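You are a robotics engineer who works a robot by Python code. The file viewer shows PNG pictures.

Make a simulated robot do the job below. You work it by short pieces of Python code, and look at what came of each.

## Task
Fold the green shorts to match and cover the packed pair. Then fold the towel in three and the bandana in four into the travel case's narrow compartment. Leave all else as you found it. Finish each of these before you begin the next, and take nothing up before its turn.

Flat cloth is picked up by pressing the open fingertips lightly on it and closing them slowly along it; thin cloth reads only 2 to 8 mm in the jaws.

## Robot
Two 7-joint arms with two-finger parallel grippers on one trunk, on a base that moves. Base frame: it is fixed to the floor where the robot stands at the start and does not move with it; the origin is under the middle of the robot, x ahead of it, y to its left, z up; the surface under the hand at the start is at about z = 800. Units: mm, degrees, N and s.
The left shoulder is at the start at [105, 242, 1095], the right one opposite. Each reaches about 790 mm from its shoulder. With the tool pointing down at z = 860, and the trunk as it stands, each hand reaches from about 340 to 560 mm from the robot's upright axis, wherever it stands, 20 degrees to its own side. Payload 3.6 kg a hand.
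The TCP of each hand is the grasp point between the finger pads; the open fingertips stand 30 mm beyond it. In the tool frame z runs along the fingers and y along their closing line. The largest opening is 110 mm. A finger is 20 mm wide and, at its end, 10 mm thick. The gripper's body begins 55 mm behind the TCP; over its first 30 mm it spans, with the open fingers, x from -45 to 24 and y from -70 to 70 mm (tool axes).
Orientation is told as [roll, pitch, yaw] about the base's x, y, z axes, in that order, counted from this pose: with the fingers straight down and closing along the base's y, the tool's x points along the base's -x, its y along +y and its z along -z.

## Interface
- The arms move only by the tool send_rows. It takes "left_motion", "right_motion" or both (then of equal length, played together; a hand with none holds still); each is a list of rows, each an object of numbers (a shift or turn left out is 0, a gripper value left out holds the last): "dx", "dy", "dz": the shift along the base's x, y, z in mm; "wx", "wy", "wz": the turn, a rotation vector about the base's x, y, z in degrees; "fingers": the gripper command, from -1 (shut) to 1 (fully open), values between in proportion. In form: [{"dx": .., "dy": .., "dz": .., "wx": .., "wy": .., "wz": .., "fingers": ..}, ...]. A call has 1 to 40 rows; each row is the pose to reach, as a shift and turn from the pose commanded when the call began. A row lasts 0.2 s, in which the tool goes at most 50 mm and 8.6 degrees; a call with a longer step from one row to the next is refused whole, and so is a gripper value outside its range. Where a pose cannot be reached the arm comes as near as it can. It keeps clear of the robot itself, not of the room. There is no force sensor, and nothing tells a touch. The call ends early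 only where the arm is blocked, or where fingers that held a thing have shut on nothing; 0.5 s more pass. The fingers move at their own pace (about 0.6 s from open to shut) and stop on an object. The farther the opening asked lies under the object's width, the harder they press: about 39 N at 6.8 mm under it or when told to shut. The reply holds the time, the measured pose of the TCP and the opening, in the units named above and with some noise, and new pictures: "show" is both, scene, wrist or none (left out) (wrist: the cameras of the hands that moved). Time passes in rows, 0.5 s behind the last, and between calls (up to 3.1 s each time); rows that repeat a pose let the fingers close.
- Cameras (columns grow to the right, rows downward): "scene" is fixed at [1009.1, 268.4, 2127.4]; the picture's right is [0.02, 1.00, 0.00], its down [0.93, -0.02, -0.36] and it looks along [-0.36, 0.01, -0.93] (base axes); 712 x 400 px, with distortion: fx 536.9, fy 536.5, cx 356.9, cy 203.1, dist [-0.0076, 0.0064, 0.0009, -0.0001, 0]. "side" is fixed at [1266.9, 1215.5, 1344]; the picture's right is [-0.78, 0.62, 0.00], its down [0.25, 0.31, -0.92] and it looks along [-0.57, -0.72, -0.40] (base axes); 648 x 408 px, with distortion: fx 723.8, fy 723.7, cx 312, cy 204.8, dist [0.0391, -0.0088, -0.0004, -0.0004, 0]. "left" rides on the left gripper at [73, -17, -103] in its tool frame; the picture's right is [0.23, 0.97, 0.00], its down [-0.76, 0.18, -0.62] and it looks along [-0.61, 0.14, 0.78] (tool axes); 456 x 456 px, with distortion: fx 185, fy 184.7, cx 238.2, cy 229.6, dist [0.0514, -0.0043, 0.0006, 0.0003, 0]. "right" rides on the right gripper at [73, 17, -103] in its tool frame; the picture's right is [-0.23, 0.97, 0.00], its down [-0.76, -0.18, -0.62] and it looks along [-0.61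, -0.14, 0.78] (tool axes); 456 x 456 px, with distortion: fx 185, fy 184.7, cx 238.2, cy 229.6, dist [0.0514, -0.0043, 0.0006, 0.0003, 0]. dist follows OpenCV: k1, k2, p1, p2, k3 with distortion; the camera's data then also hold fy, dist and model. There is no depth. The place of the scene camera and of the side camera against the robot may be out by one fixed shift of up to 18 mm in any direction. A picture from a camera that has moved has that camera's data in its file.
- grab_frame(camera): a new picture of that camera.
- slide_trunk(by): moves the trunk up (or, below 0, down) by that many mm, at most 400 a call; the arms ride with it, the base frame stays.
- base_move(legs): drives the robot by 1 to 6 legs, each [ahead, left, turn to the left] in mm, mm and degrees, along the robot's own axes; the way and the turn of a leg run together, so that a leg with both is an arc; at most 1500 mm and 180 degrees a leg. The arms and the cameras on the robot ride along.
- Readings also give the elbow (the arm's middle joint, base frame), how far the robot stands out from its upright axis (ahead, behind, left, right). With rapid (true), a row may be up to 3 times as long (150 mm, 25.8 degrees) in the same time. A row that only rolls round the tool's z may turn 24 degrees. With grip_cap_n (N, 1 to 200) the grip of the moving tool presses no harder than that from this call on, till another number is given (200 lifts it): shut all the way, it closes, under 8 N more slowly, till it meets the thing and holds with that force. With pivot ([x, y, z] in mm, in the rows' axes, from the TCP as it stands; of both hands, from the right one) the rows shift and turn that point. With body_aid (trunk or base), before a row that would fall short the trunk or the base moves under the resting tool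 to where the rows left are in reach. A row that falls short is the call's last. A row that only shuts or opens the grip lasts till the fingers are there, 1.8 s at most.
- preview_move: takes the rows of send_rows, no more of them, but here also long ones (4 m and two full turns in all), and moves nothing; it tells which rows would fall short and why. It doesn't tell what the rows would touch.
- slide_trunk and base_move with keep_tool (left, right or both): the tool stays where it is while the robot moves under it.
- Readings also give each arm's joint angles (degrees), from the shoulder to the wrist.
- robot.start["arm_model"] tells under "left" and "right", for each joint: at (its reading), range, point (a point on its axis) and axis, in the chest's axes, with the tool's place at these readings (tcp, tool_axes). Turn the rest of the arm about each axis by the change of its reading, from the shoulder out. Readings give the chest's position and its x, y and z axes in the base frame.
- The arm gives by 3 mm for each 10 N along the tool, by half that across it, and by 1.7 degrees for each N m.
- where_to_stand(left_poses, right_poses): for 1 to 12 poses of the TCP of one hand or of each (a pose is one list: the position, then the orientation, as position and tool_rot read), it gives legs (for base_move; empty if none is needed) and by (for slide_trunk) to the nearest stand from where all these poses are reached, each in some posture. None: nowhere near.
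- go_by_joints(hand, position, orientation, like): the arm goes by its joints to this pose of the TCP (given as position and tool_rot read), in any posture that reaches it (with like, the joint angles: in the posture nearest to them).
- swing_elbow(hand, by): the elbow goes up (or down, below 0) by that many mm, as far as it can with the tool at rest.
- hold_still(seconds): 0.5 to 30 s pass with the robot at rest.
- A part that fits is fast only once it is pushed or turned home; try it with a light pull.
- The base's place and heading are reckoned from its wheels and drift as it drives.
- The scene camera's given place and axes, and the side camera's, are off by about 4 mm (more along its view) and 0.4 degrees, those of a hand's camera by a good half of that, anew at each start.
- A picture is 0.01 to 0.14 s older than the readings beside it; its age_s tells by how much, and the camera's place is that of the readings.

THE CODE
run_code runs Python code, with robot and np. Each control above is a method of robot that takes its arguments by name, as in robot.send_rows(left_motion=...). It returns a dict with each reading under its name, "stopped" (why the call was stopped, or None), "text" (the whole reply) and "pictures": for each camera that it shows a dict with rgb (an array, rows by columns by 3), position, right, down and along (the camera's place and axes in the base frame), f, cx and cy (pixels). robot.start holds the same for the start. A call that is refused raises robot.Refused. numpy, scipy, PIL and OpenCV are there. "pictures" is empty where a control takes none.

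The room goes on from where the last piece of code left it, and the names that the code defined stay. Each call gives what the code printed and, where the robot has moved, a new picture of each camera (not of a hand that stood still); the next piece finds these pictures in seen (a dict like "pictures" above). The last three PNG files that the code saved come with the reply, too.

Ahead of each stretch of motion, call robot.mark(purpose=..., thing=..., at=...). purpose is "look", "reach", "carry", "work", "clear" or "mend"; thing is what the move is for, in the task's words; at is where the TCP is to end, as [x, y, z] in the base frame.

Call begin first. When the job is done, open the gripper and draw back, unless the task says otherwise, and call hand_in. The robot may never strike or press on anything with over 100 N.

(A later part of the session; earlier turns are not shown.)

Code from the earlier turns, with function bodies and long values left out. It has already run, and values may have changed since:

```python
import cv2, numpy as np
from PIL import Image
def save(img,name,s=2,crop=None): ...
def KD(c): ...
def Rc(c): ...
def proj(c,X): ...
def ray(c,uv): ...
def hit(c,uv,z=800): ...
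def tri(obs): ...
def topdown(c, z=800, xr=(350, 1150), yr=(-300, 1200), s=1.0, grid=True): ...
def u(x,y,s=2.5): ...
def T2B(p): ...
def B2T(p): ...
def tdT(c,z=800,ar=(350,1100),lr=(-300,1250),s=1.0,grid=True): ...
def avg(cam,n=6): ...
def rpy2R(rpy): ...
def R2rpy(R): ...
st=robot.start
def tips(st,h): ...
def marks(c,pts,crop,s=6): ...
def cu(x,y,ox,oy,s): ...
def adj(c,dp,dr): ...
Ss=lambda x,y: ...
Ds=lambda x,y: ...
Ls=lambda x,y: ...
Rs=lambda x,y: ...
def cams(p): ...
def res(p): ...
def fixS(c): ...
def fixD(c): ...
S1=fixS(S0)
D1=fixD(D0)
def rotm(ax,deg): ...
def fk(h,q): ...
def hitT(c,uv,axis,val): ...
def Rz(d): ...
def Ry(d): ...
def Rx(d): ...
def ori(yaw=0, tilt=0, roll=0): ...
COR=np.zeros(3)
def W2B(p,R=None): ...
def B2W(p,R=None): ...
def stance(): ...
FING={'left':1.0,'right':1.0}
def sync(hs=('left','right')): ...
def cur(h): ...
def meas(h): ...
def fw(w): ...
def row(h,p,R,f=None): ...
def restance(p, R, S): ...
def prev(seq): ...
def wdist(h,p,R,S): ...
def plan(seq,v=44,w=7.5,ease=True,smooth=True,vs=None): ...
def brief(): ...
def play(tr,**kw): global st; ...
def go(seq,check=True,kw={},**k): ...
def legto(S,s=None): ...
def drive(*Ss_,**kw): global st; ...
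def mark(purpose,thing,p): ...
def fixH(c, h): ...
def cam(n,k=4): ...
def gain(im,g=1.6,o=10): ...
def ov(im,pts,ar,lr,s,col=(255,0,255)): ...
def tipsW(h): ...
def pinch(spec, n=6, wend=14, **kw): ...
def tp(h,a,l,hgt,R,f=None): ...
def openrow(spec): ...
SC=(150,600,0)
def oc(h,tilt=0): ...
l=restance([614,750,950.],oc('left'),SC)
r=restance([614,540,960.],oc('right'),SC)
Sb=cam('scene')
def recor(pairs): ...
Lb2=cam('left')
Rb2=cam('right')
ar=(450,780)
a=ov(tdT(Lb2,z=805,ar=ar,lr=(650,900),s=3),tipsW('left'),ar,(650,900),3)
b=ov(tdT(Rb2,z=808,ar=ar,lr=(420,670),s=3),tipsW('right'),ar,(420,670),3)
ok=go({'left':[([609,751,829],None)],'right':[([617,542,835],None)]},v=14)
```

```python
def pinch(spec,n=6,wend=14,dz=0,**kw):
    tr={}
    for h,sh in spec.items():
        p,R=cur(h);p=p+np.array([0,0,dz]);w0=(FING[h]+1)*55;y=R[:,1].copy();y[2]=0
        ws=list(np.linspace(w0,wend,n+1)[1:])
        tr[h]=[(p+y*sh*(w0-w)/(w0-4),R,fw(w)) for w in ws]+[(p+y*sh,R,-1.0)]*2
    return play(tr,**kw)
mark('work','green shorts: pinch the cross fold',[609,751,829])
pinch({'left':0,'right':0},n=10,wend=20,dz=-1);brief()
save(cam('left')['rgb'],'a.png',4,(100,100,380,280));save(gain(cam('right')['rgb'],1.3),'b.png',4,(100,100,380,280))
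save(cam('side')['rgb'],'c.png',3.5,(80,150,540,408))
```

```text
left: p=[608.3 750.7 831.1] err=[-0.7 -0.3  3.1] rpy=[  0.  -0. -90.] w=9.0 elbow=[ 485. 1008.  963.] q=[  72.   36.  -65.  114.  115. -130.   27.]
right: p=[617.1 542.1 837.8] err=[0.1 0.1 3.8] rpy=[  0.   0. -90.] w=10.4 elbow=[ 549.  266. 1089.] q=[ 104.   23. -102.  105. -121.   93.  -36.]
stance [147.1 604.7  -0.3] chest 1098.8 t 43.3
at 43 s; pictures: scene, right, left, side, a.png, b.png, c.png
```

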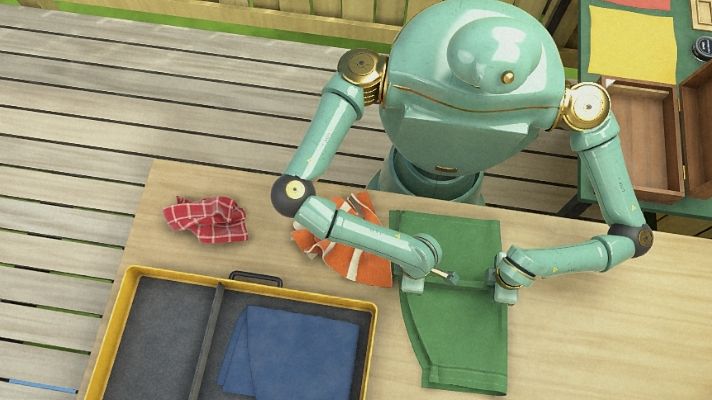

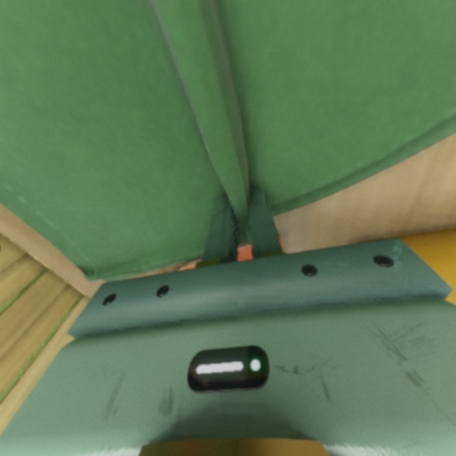

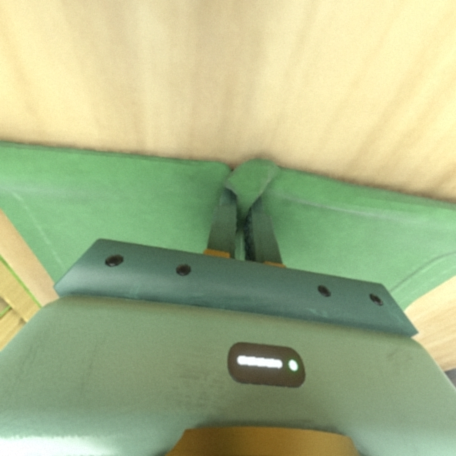

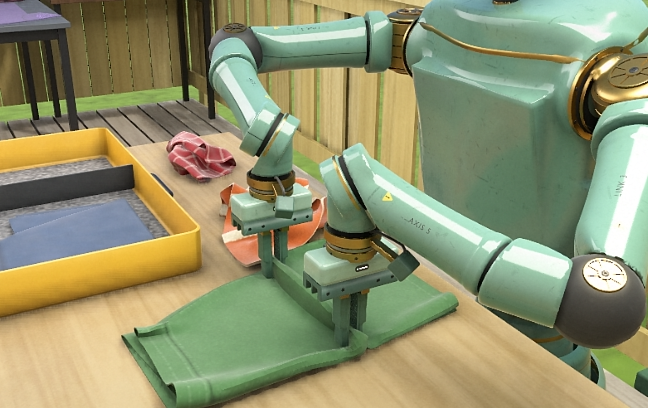

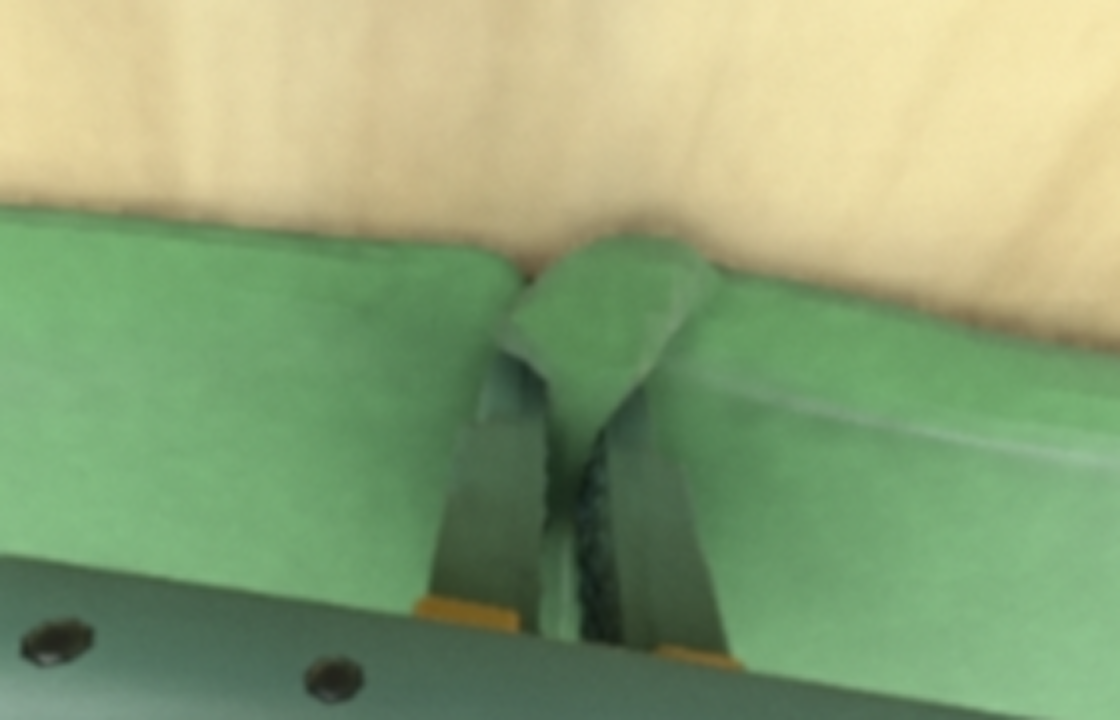

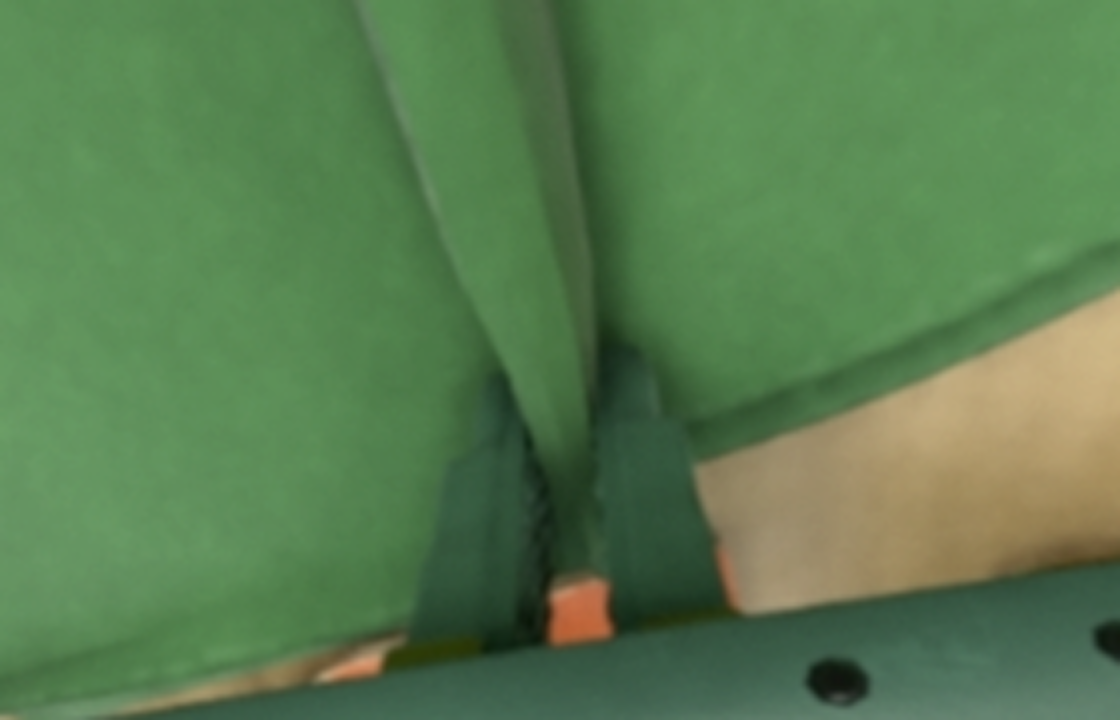

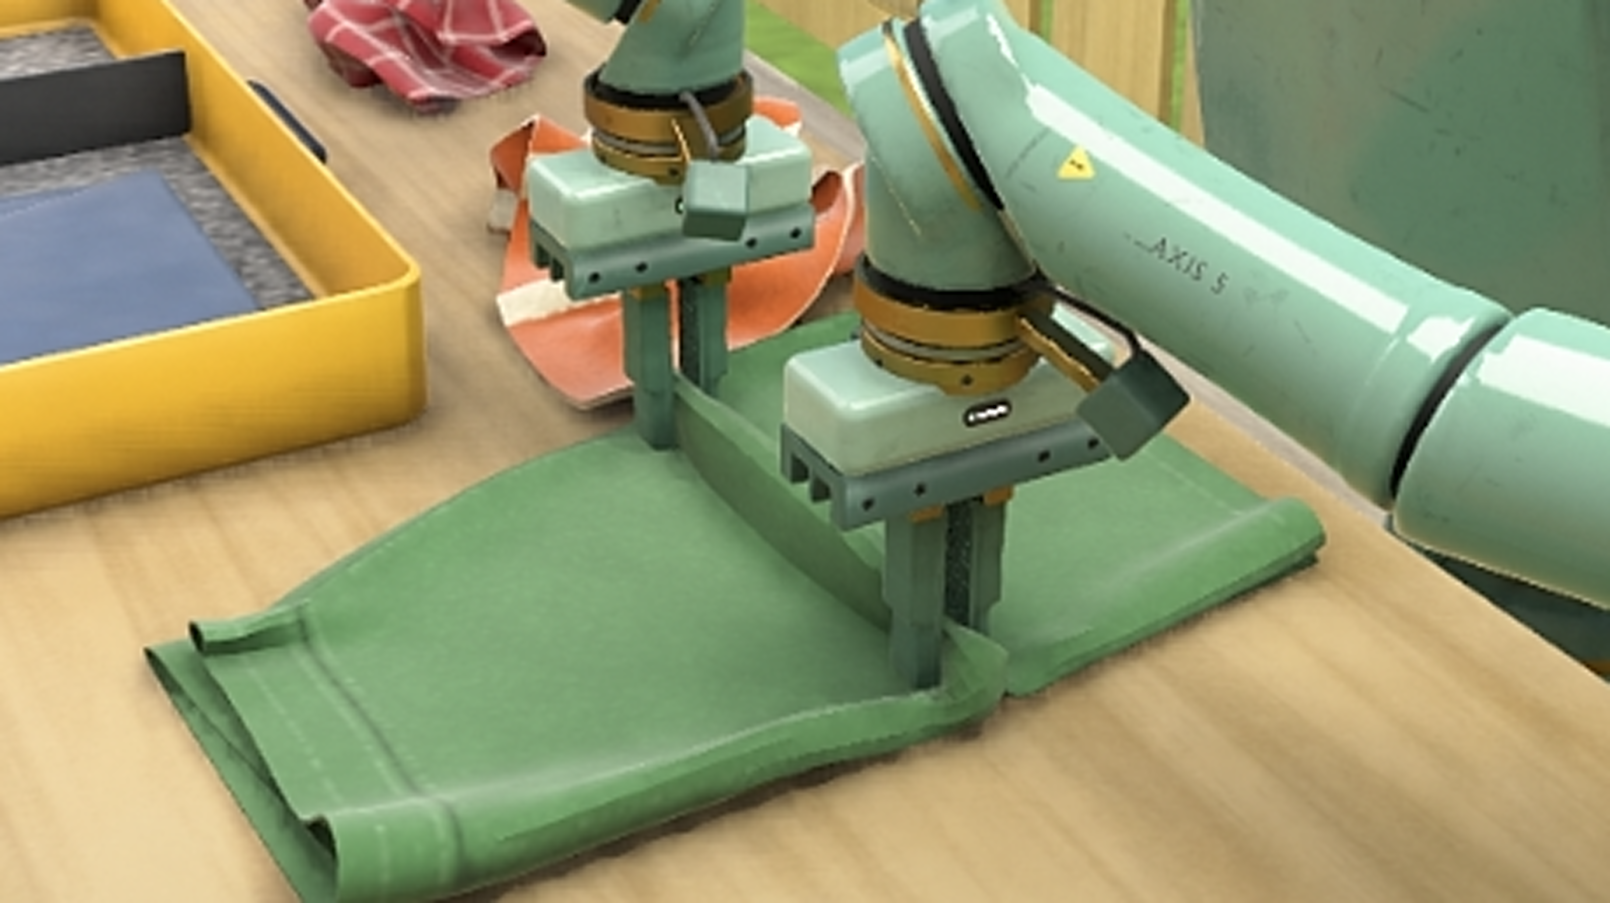

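```python
Sb=cam('scene',8);Db=cam('side',8)
Image.fromarray(np.hstack([tdT(S1,z=804,ar=(380,720),lr=(250,620),s=2.4),tdT(Sb,z=804,ar=(380,720),lr=(250,620),s=2.4)])).save('a.png')
Image.fromarray(np.hstack([cv2.resize(x['rgb'][170:290,205:345],None,fx=6,fy=6,interpolation=cv2.INTER_CUBIC) for x in (D1,Db)])).save('b.png')
Image.fromarray(tdT(Sb,z=804,ar=(380,950),lr=(400,900),s=1.8)).save('c.png')
```

```text
at 43 s; pictures: a.png, b.png, c.png
```

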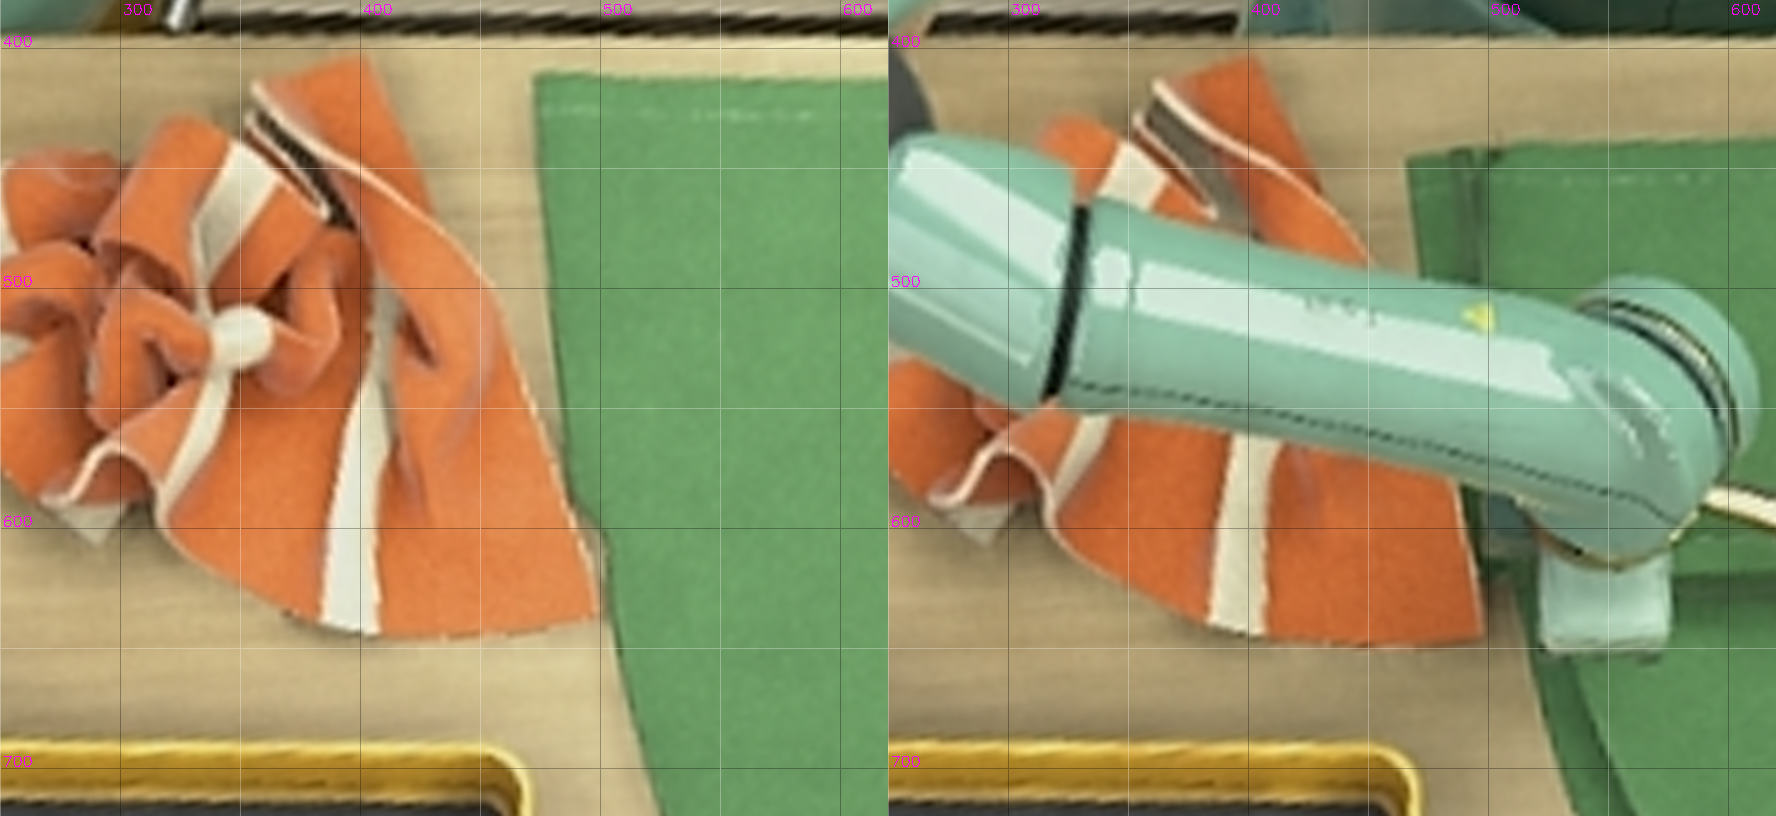

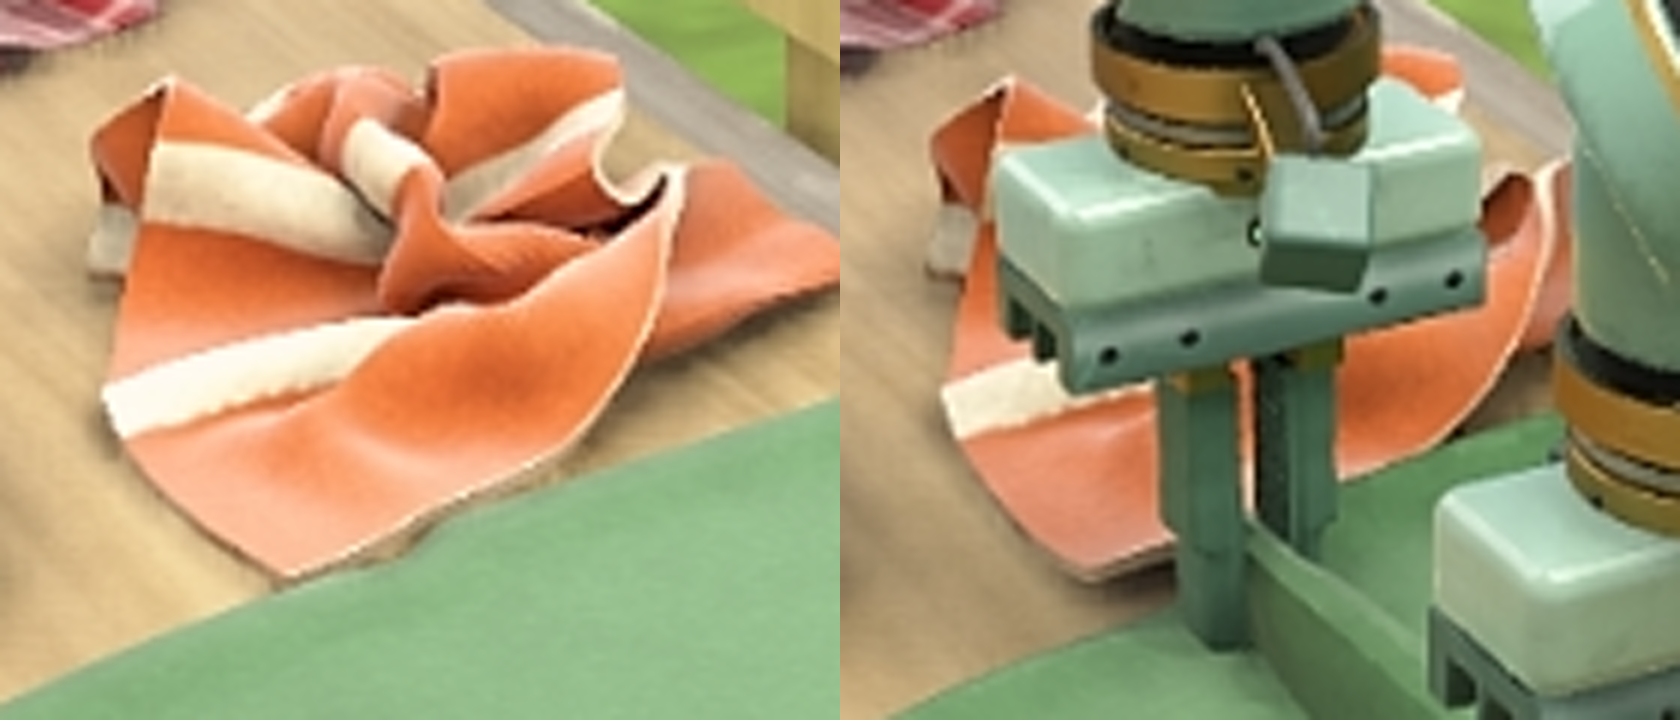

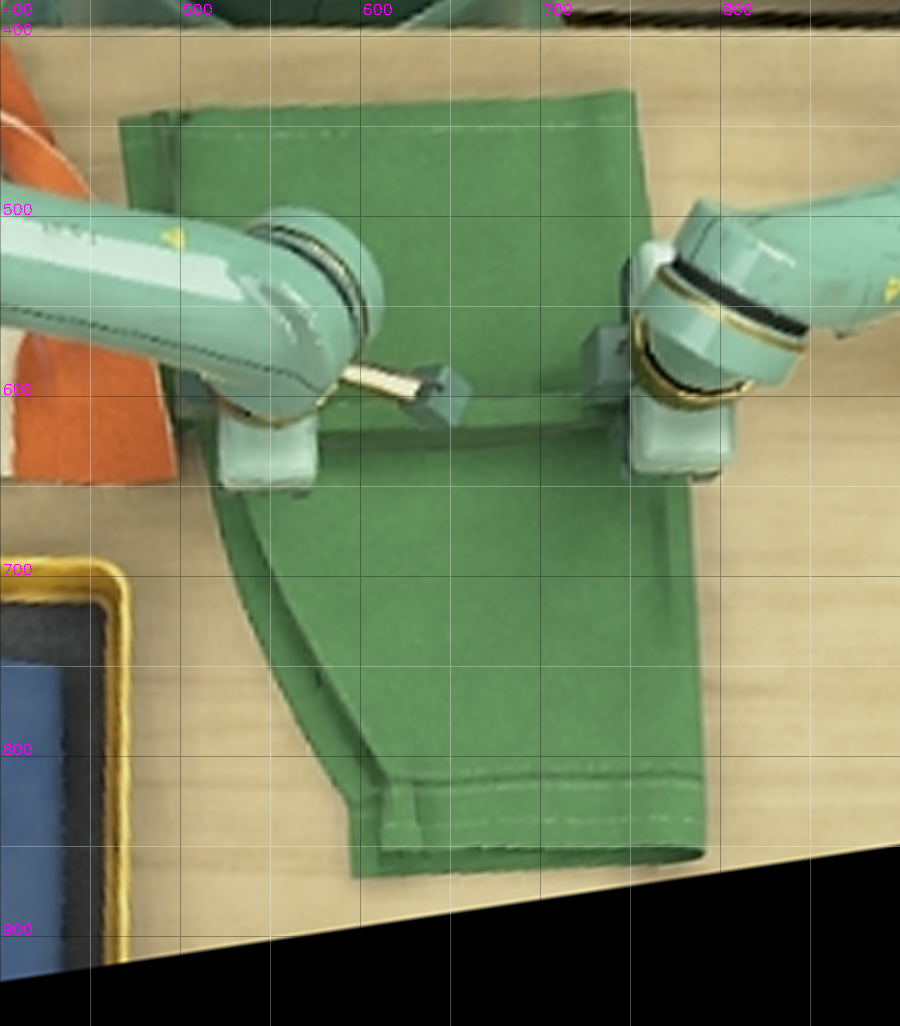

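```python
mark('carry','green shorts, onto the packed pair',[765,397,865])
ok=go({'left':[([610,775,845],None),([625,785,930],None),([690,785,1180],oc('left',28))],'right':[([617,565,850],None),([628,574,936],None),([690,574,1186],oc('right',28))]},v=38,vs=[18,30,38]);brief()
save(cam('side')['rgb'],'c.png',2.5)
```

```text
left: p=[ 689.8  784.4 1180.6] err=[-0.2 -0.6  0.6] rpy=[ 28.   0. -90.] w=6.4 elbow=[ 497. 1009. 1200.] q=[ 124.   37.  -69.   98.  139. -137.   22.]
right: p=[ 689.6  574.6 1186.5] err=[-0.4  0.6  0.5] rpy=[ 28.   0. -90.] w=9.8 elbow=[ 491.  314. 1289.] q=[ 143.   14.  -93.   84. -115.  110.  -55.]
stance [147.1 604.7  -0.3] chest 1099.6 t 46.3
at 46 s; pictures: scene, right, left, side, c.png
```

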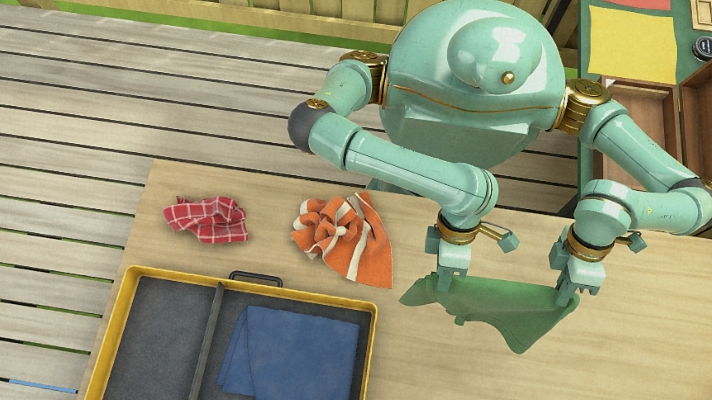

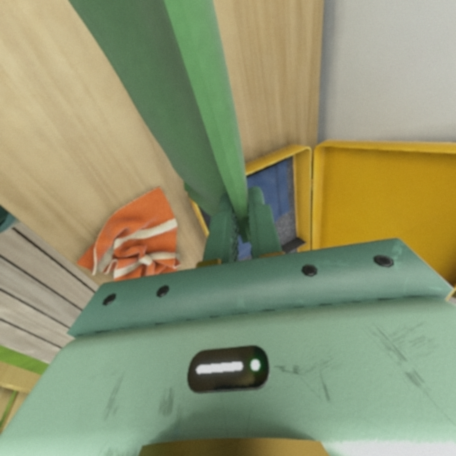

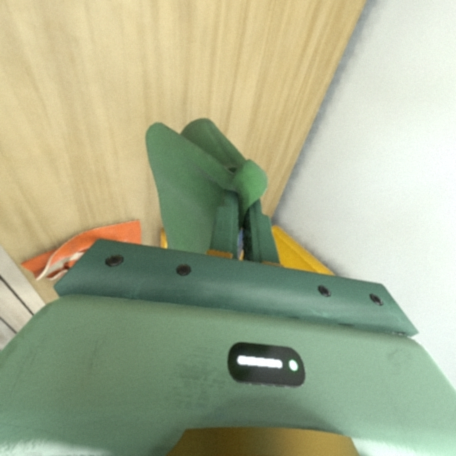

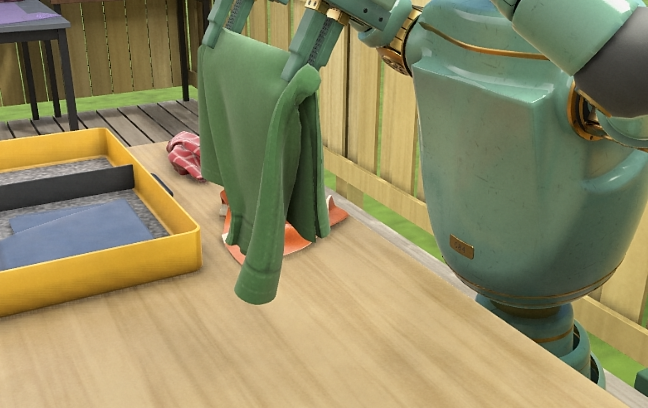

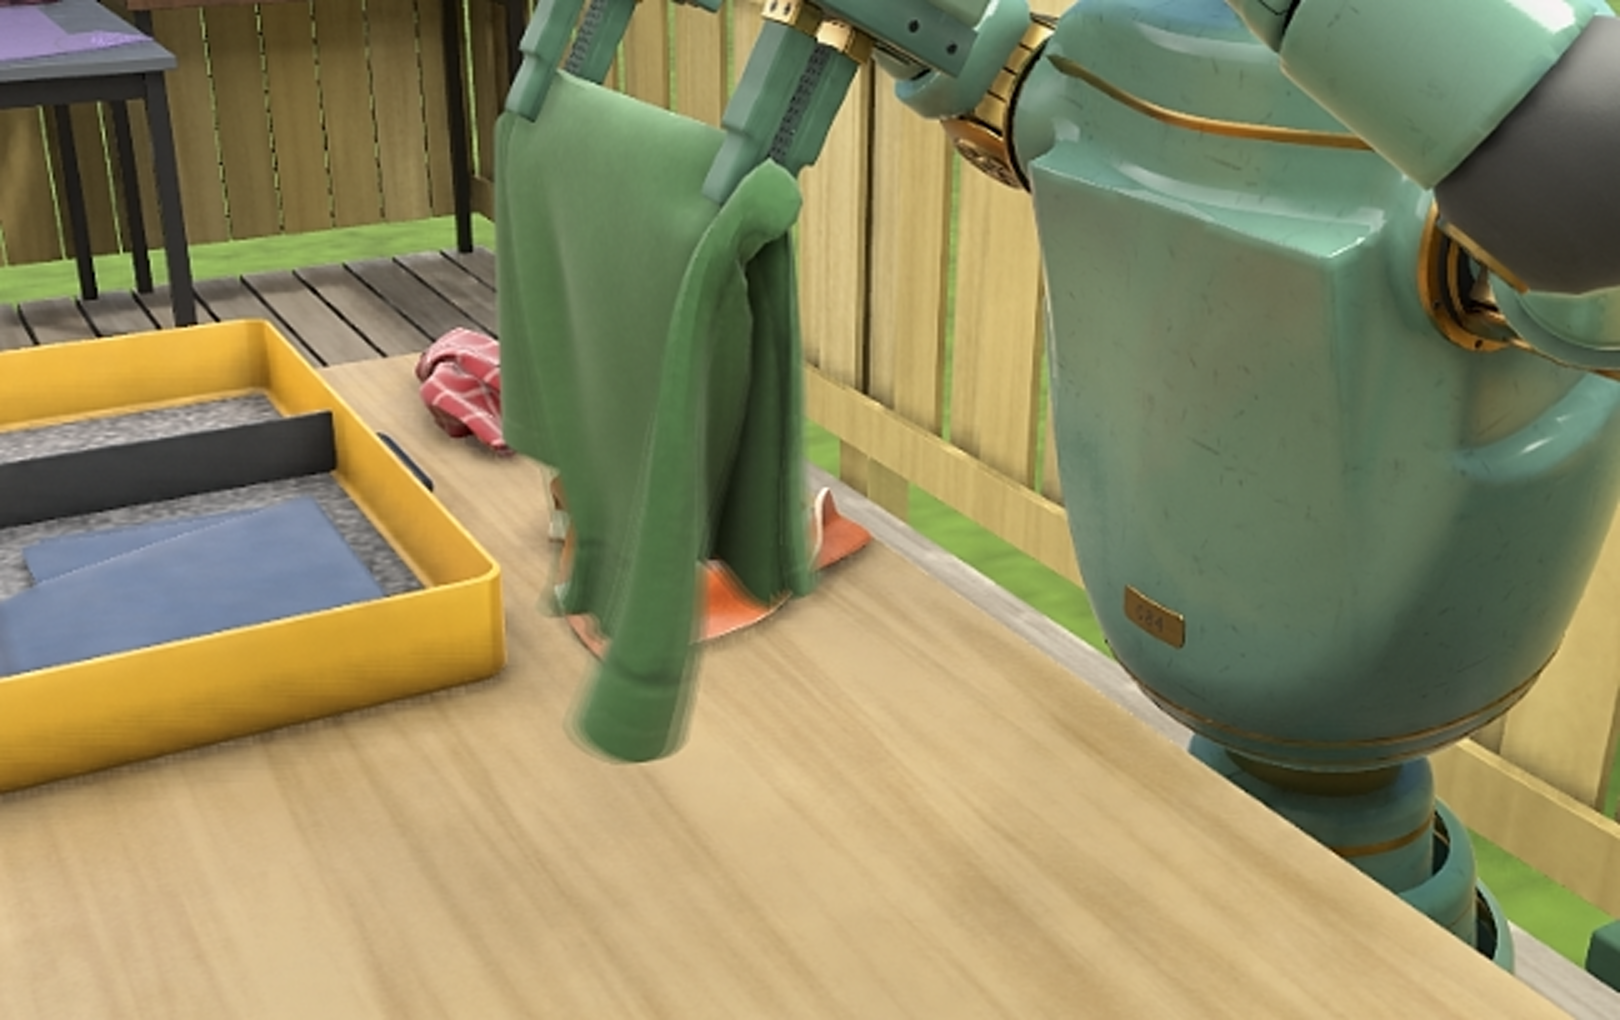

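```python
Sb=cam('scene',1);Db=cam('side',1);Lb2=cam('left',1)
save(Sb['rgb'],'a.png',6,(380,220,620,370));save(Db['rgb'],'b.png',4,(170,0,380,320));save(Lb2['rgb'],'c.png',6,(110,100,310,270))
```

```text
at 50 s; pictures: a.png, b.png, c.png
```

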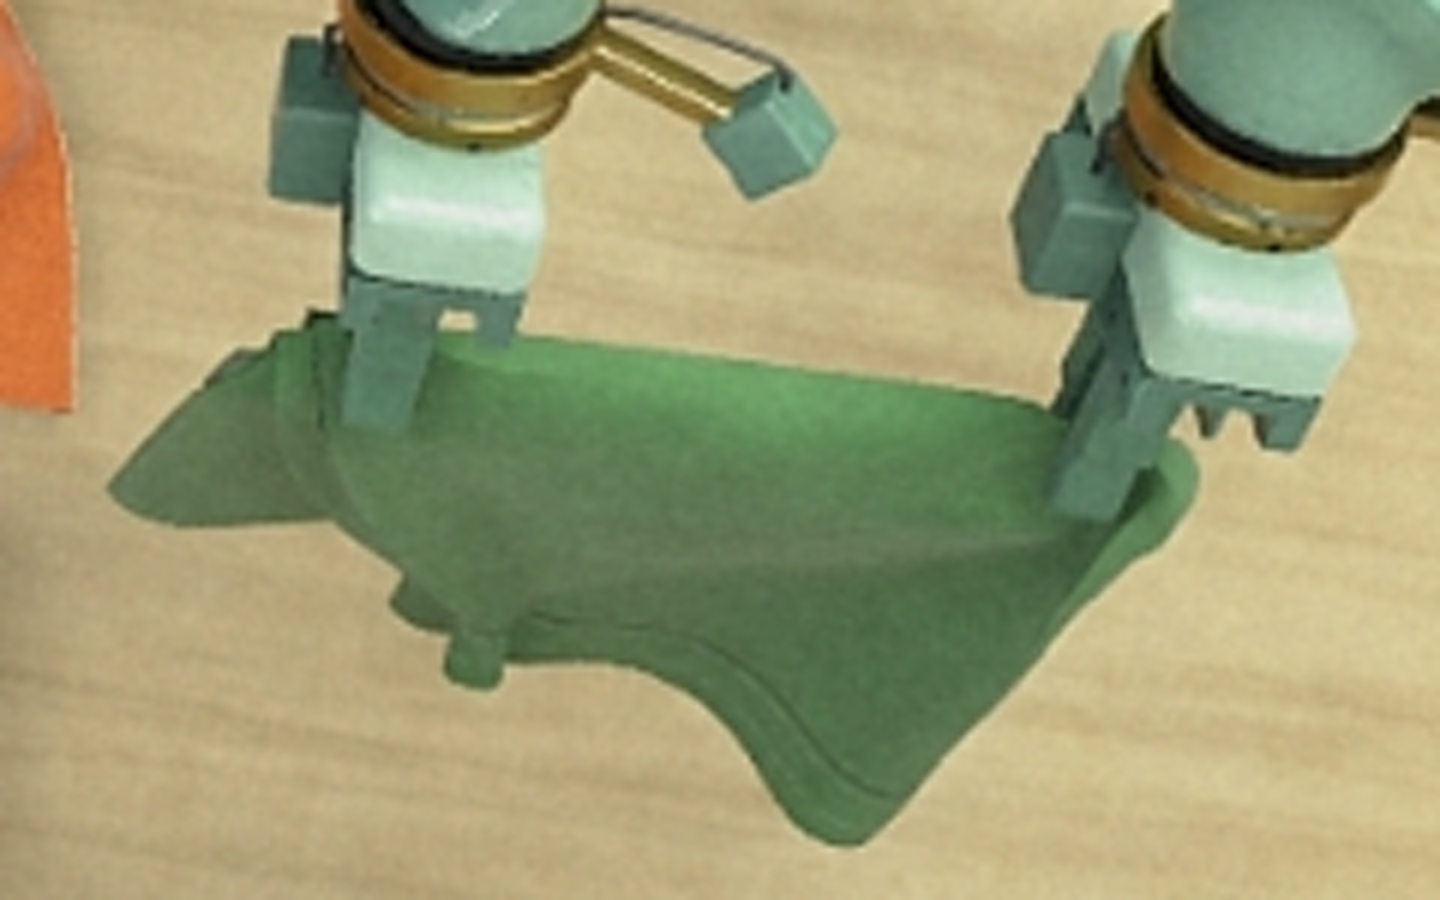

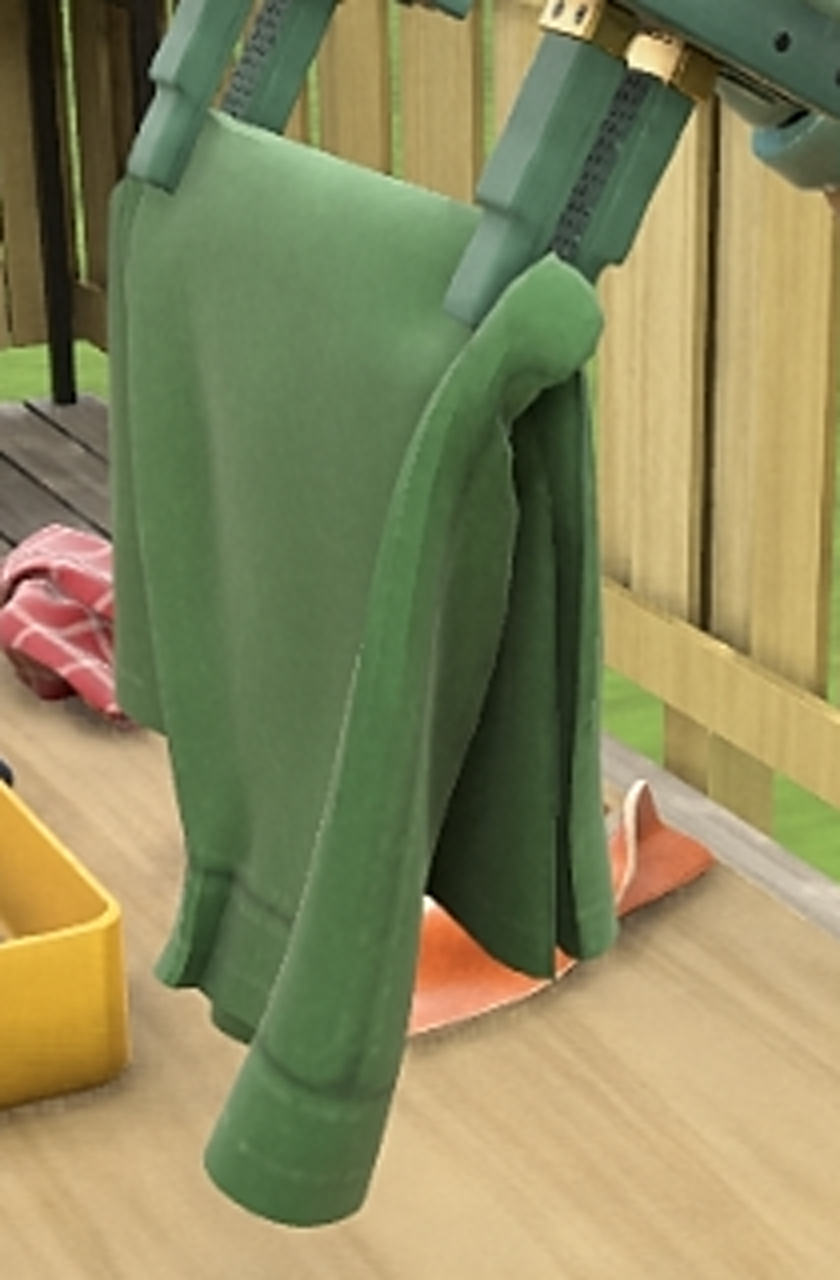

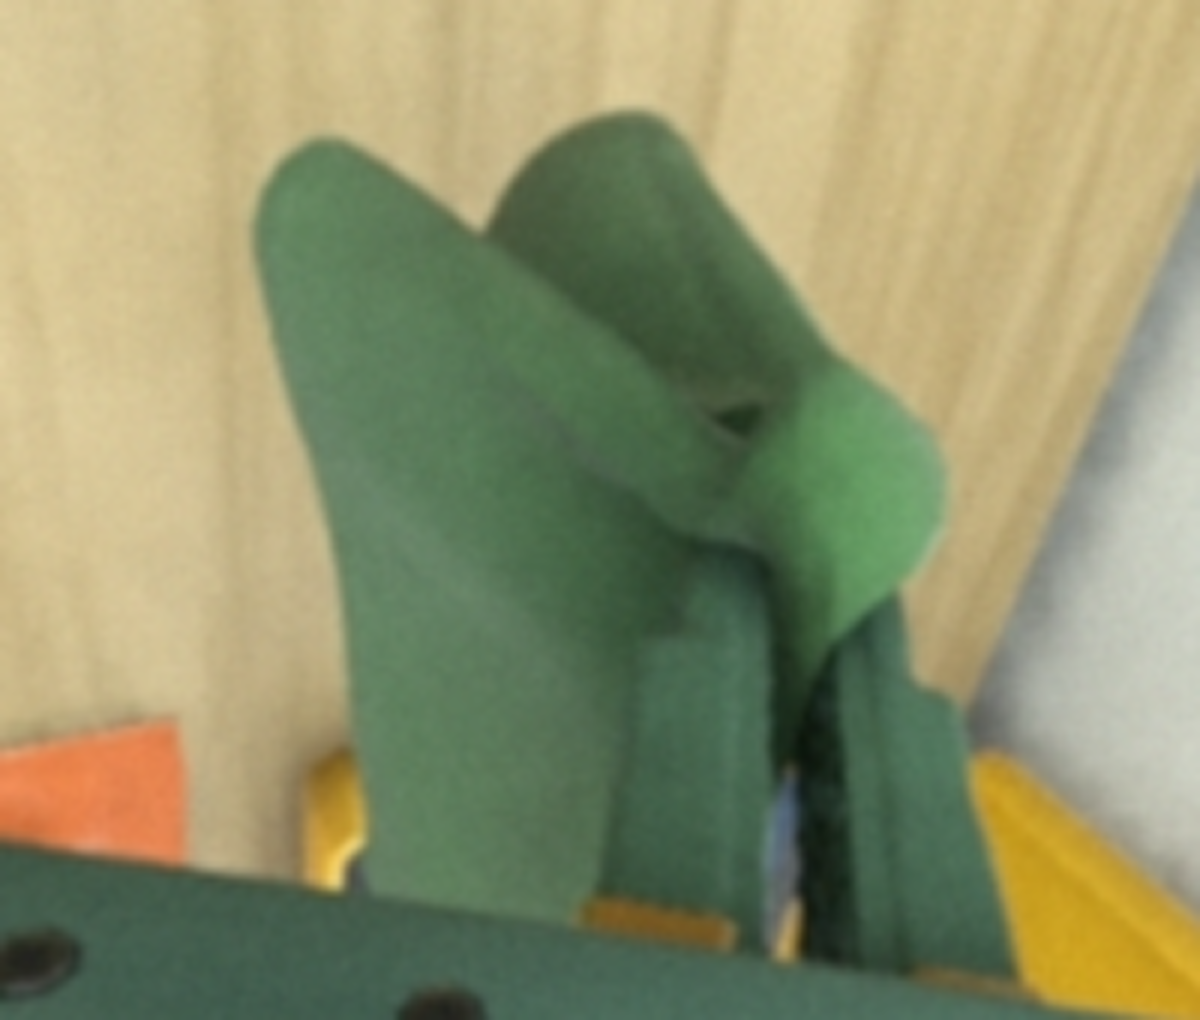

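```python
print(B2T(tri([(Sb,cu(850,845,380,220,6)),(Db,cu(230,1200,170,0,4))])[0]),B2T(tri([(Sb,cu(475,688,380,220,6)),(Db,cu(170,985,170,0,4))])[0]))
drive((175,275,0));brief()
Sb=cam('scene',2);Lb2=cam('left',2);Rb2=cam('right',2)
Image.fromarray(np.hstack([tdT(Lb2,z=797,ar=(350,1150),lr=(100,800),s=1.2),tdT(Rb2,z=804,ar=(350,1150),lr=(-200,500),s=1.2)])).save('a.png')
Image.fromarray(marks(Sb,[T2B(B2W(x)) for x in tips(st,'left')+tips(st,'right')],(200,200,480,400),5)).save('c.png')
```

```text
[790.32106225 785.67244992 934.2       ] [755.29246345 650.38380566 931.3       ]
left: p=[ 717.   456.7 1180.2] err=[0. 0. 0.] rpy=[ 28.  -0. -90.] w=6.4 elbow=[ 524.  681. 1199.] q=[ 124.   37.  -69.   99.  138. -137.   22.]
right: p=[ 718.7  246.7 1186.9] err=[0. 0. 0.] rpy=[ 28.   0. -90.] w=9.8 elbow=[ 521.  -16. 1289.] q=[ 143.   14.  -93.   84. -115.  110.  -56.]
stance [173.3 273.1   0.2] chest 1099.7 t 54.2
at 54 s; pictures: scene, right, left, side, a.png, c.png
```

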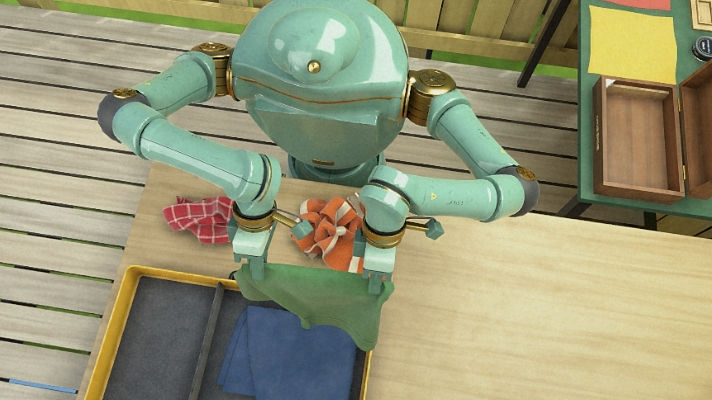

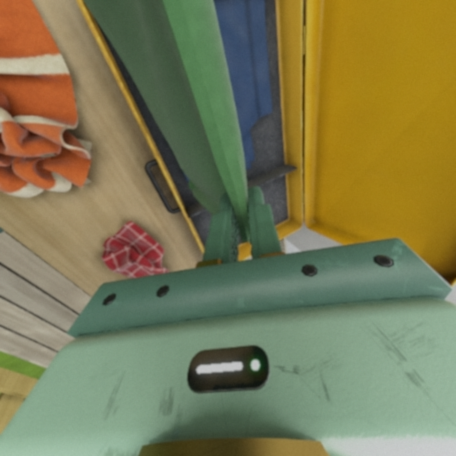

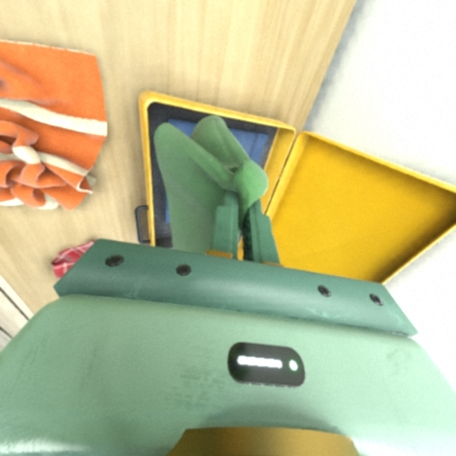

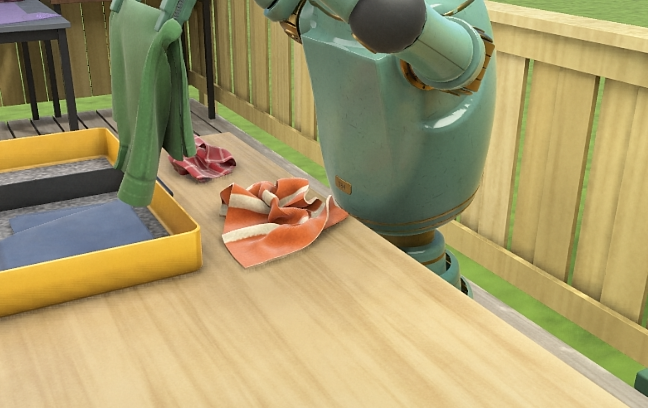

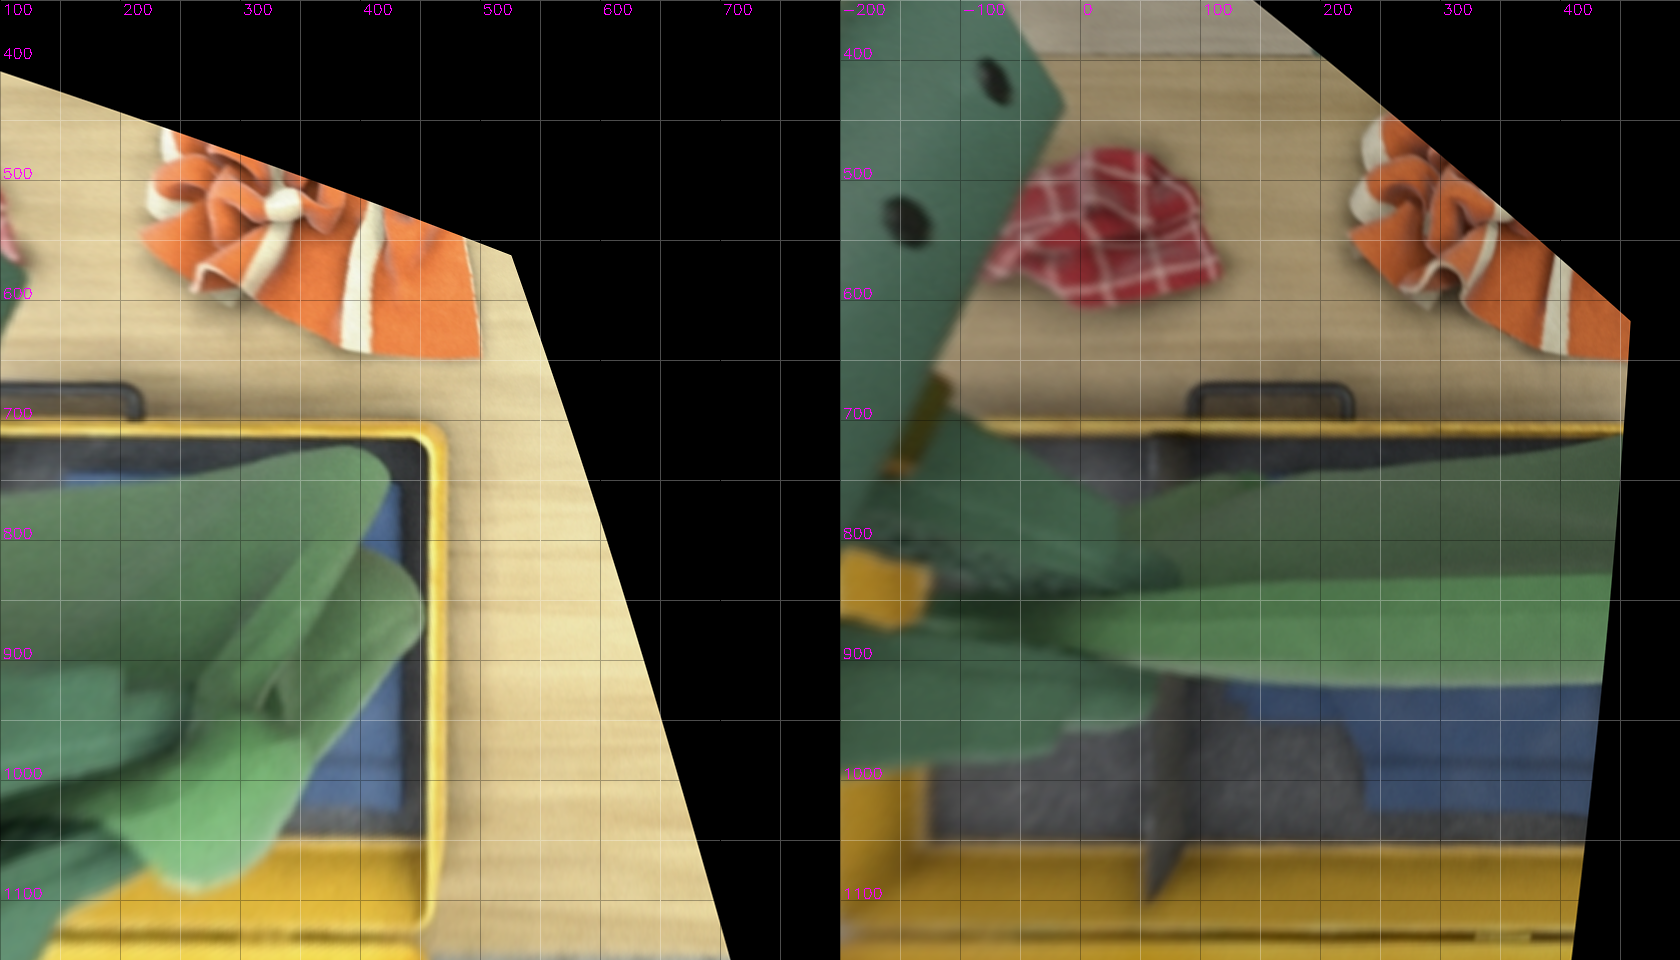

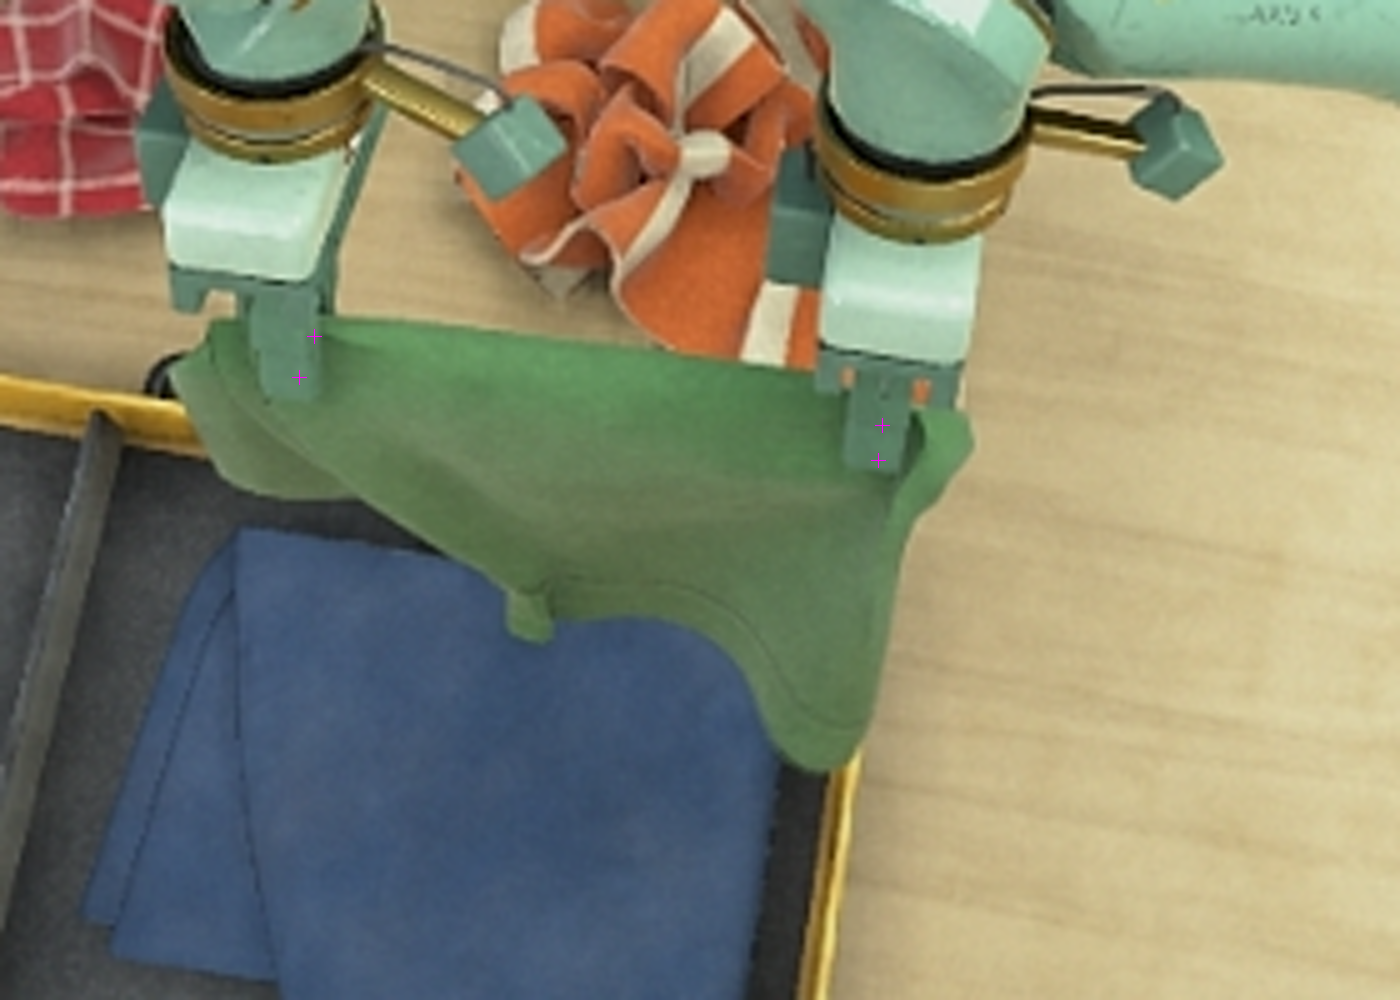

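```python
ZT={'left':795.,'right':801.}
def both(a,hg,t,ll=400,lr=191,f=None): return {'left':tp('left',a,ll,hg,oc('left',t),f),'right':tp('right',a,lr,hg,oc('right',t),f)}
def seqs(*ds): return {h:[d[h] for d in ds] for h in ds[0]}
ok=go(seqs(both(860,335,36,405,196),both(950,268,42)),v=36);brief()
Sb=cam('scene',1);Lb2=cam('left',1);Rb2=cam('right',1);Db=cam('side',1)
save(Lb2['rgb'],'a.png',3.5,(0,0,456,270));save(Db['rgb'],'b.png',4,(0,50,230,330))
```

```text
left: p=[ 930.2  399.4 1085.9] err=[ 0.3 -0.6  0.6] rpy=[ 42.   0. -90.] w=6.2 elbow=[ 589.  553. 1108.] q=[ 103.   11.  -58.   58.   76. -101.  -22.]
right: p=[ 929.9  191.  1090.4] err=[-0.   0.  -0.9] rpy=[ 42.   0. -90.] w=9.4 elbow=[ 578.   11. 1190.] q=[ 122.    9.  -98.   53. -125.   79.  -64.]
stance [173.3 273.1   0.2] chest 1099.2 t 58.6
at 59 s; pictures: scene, right, left, side, a.png, b.png
```

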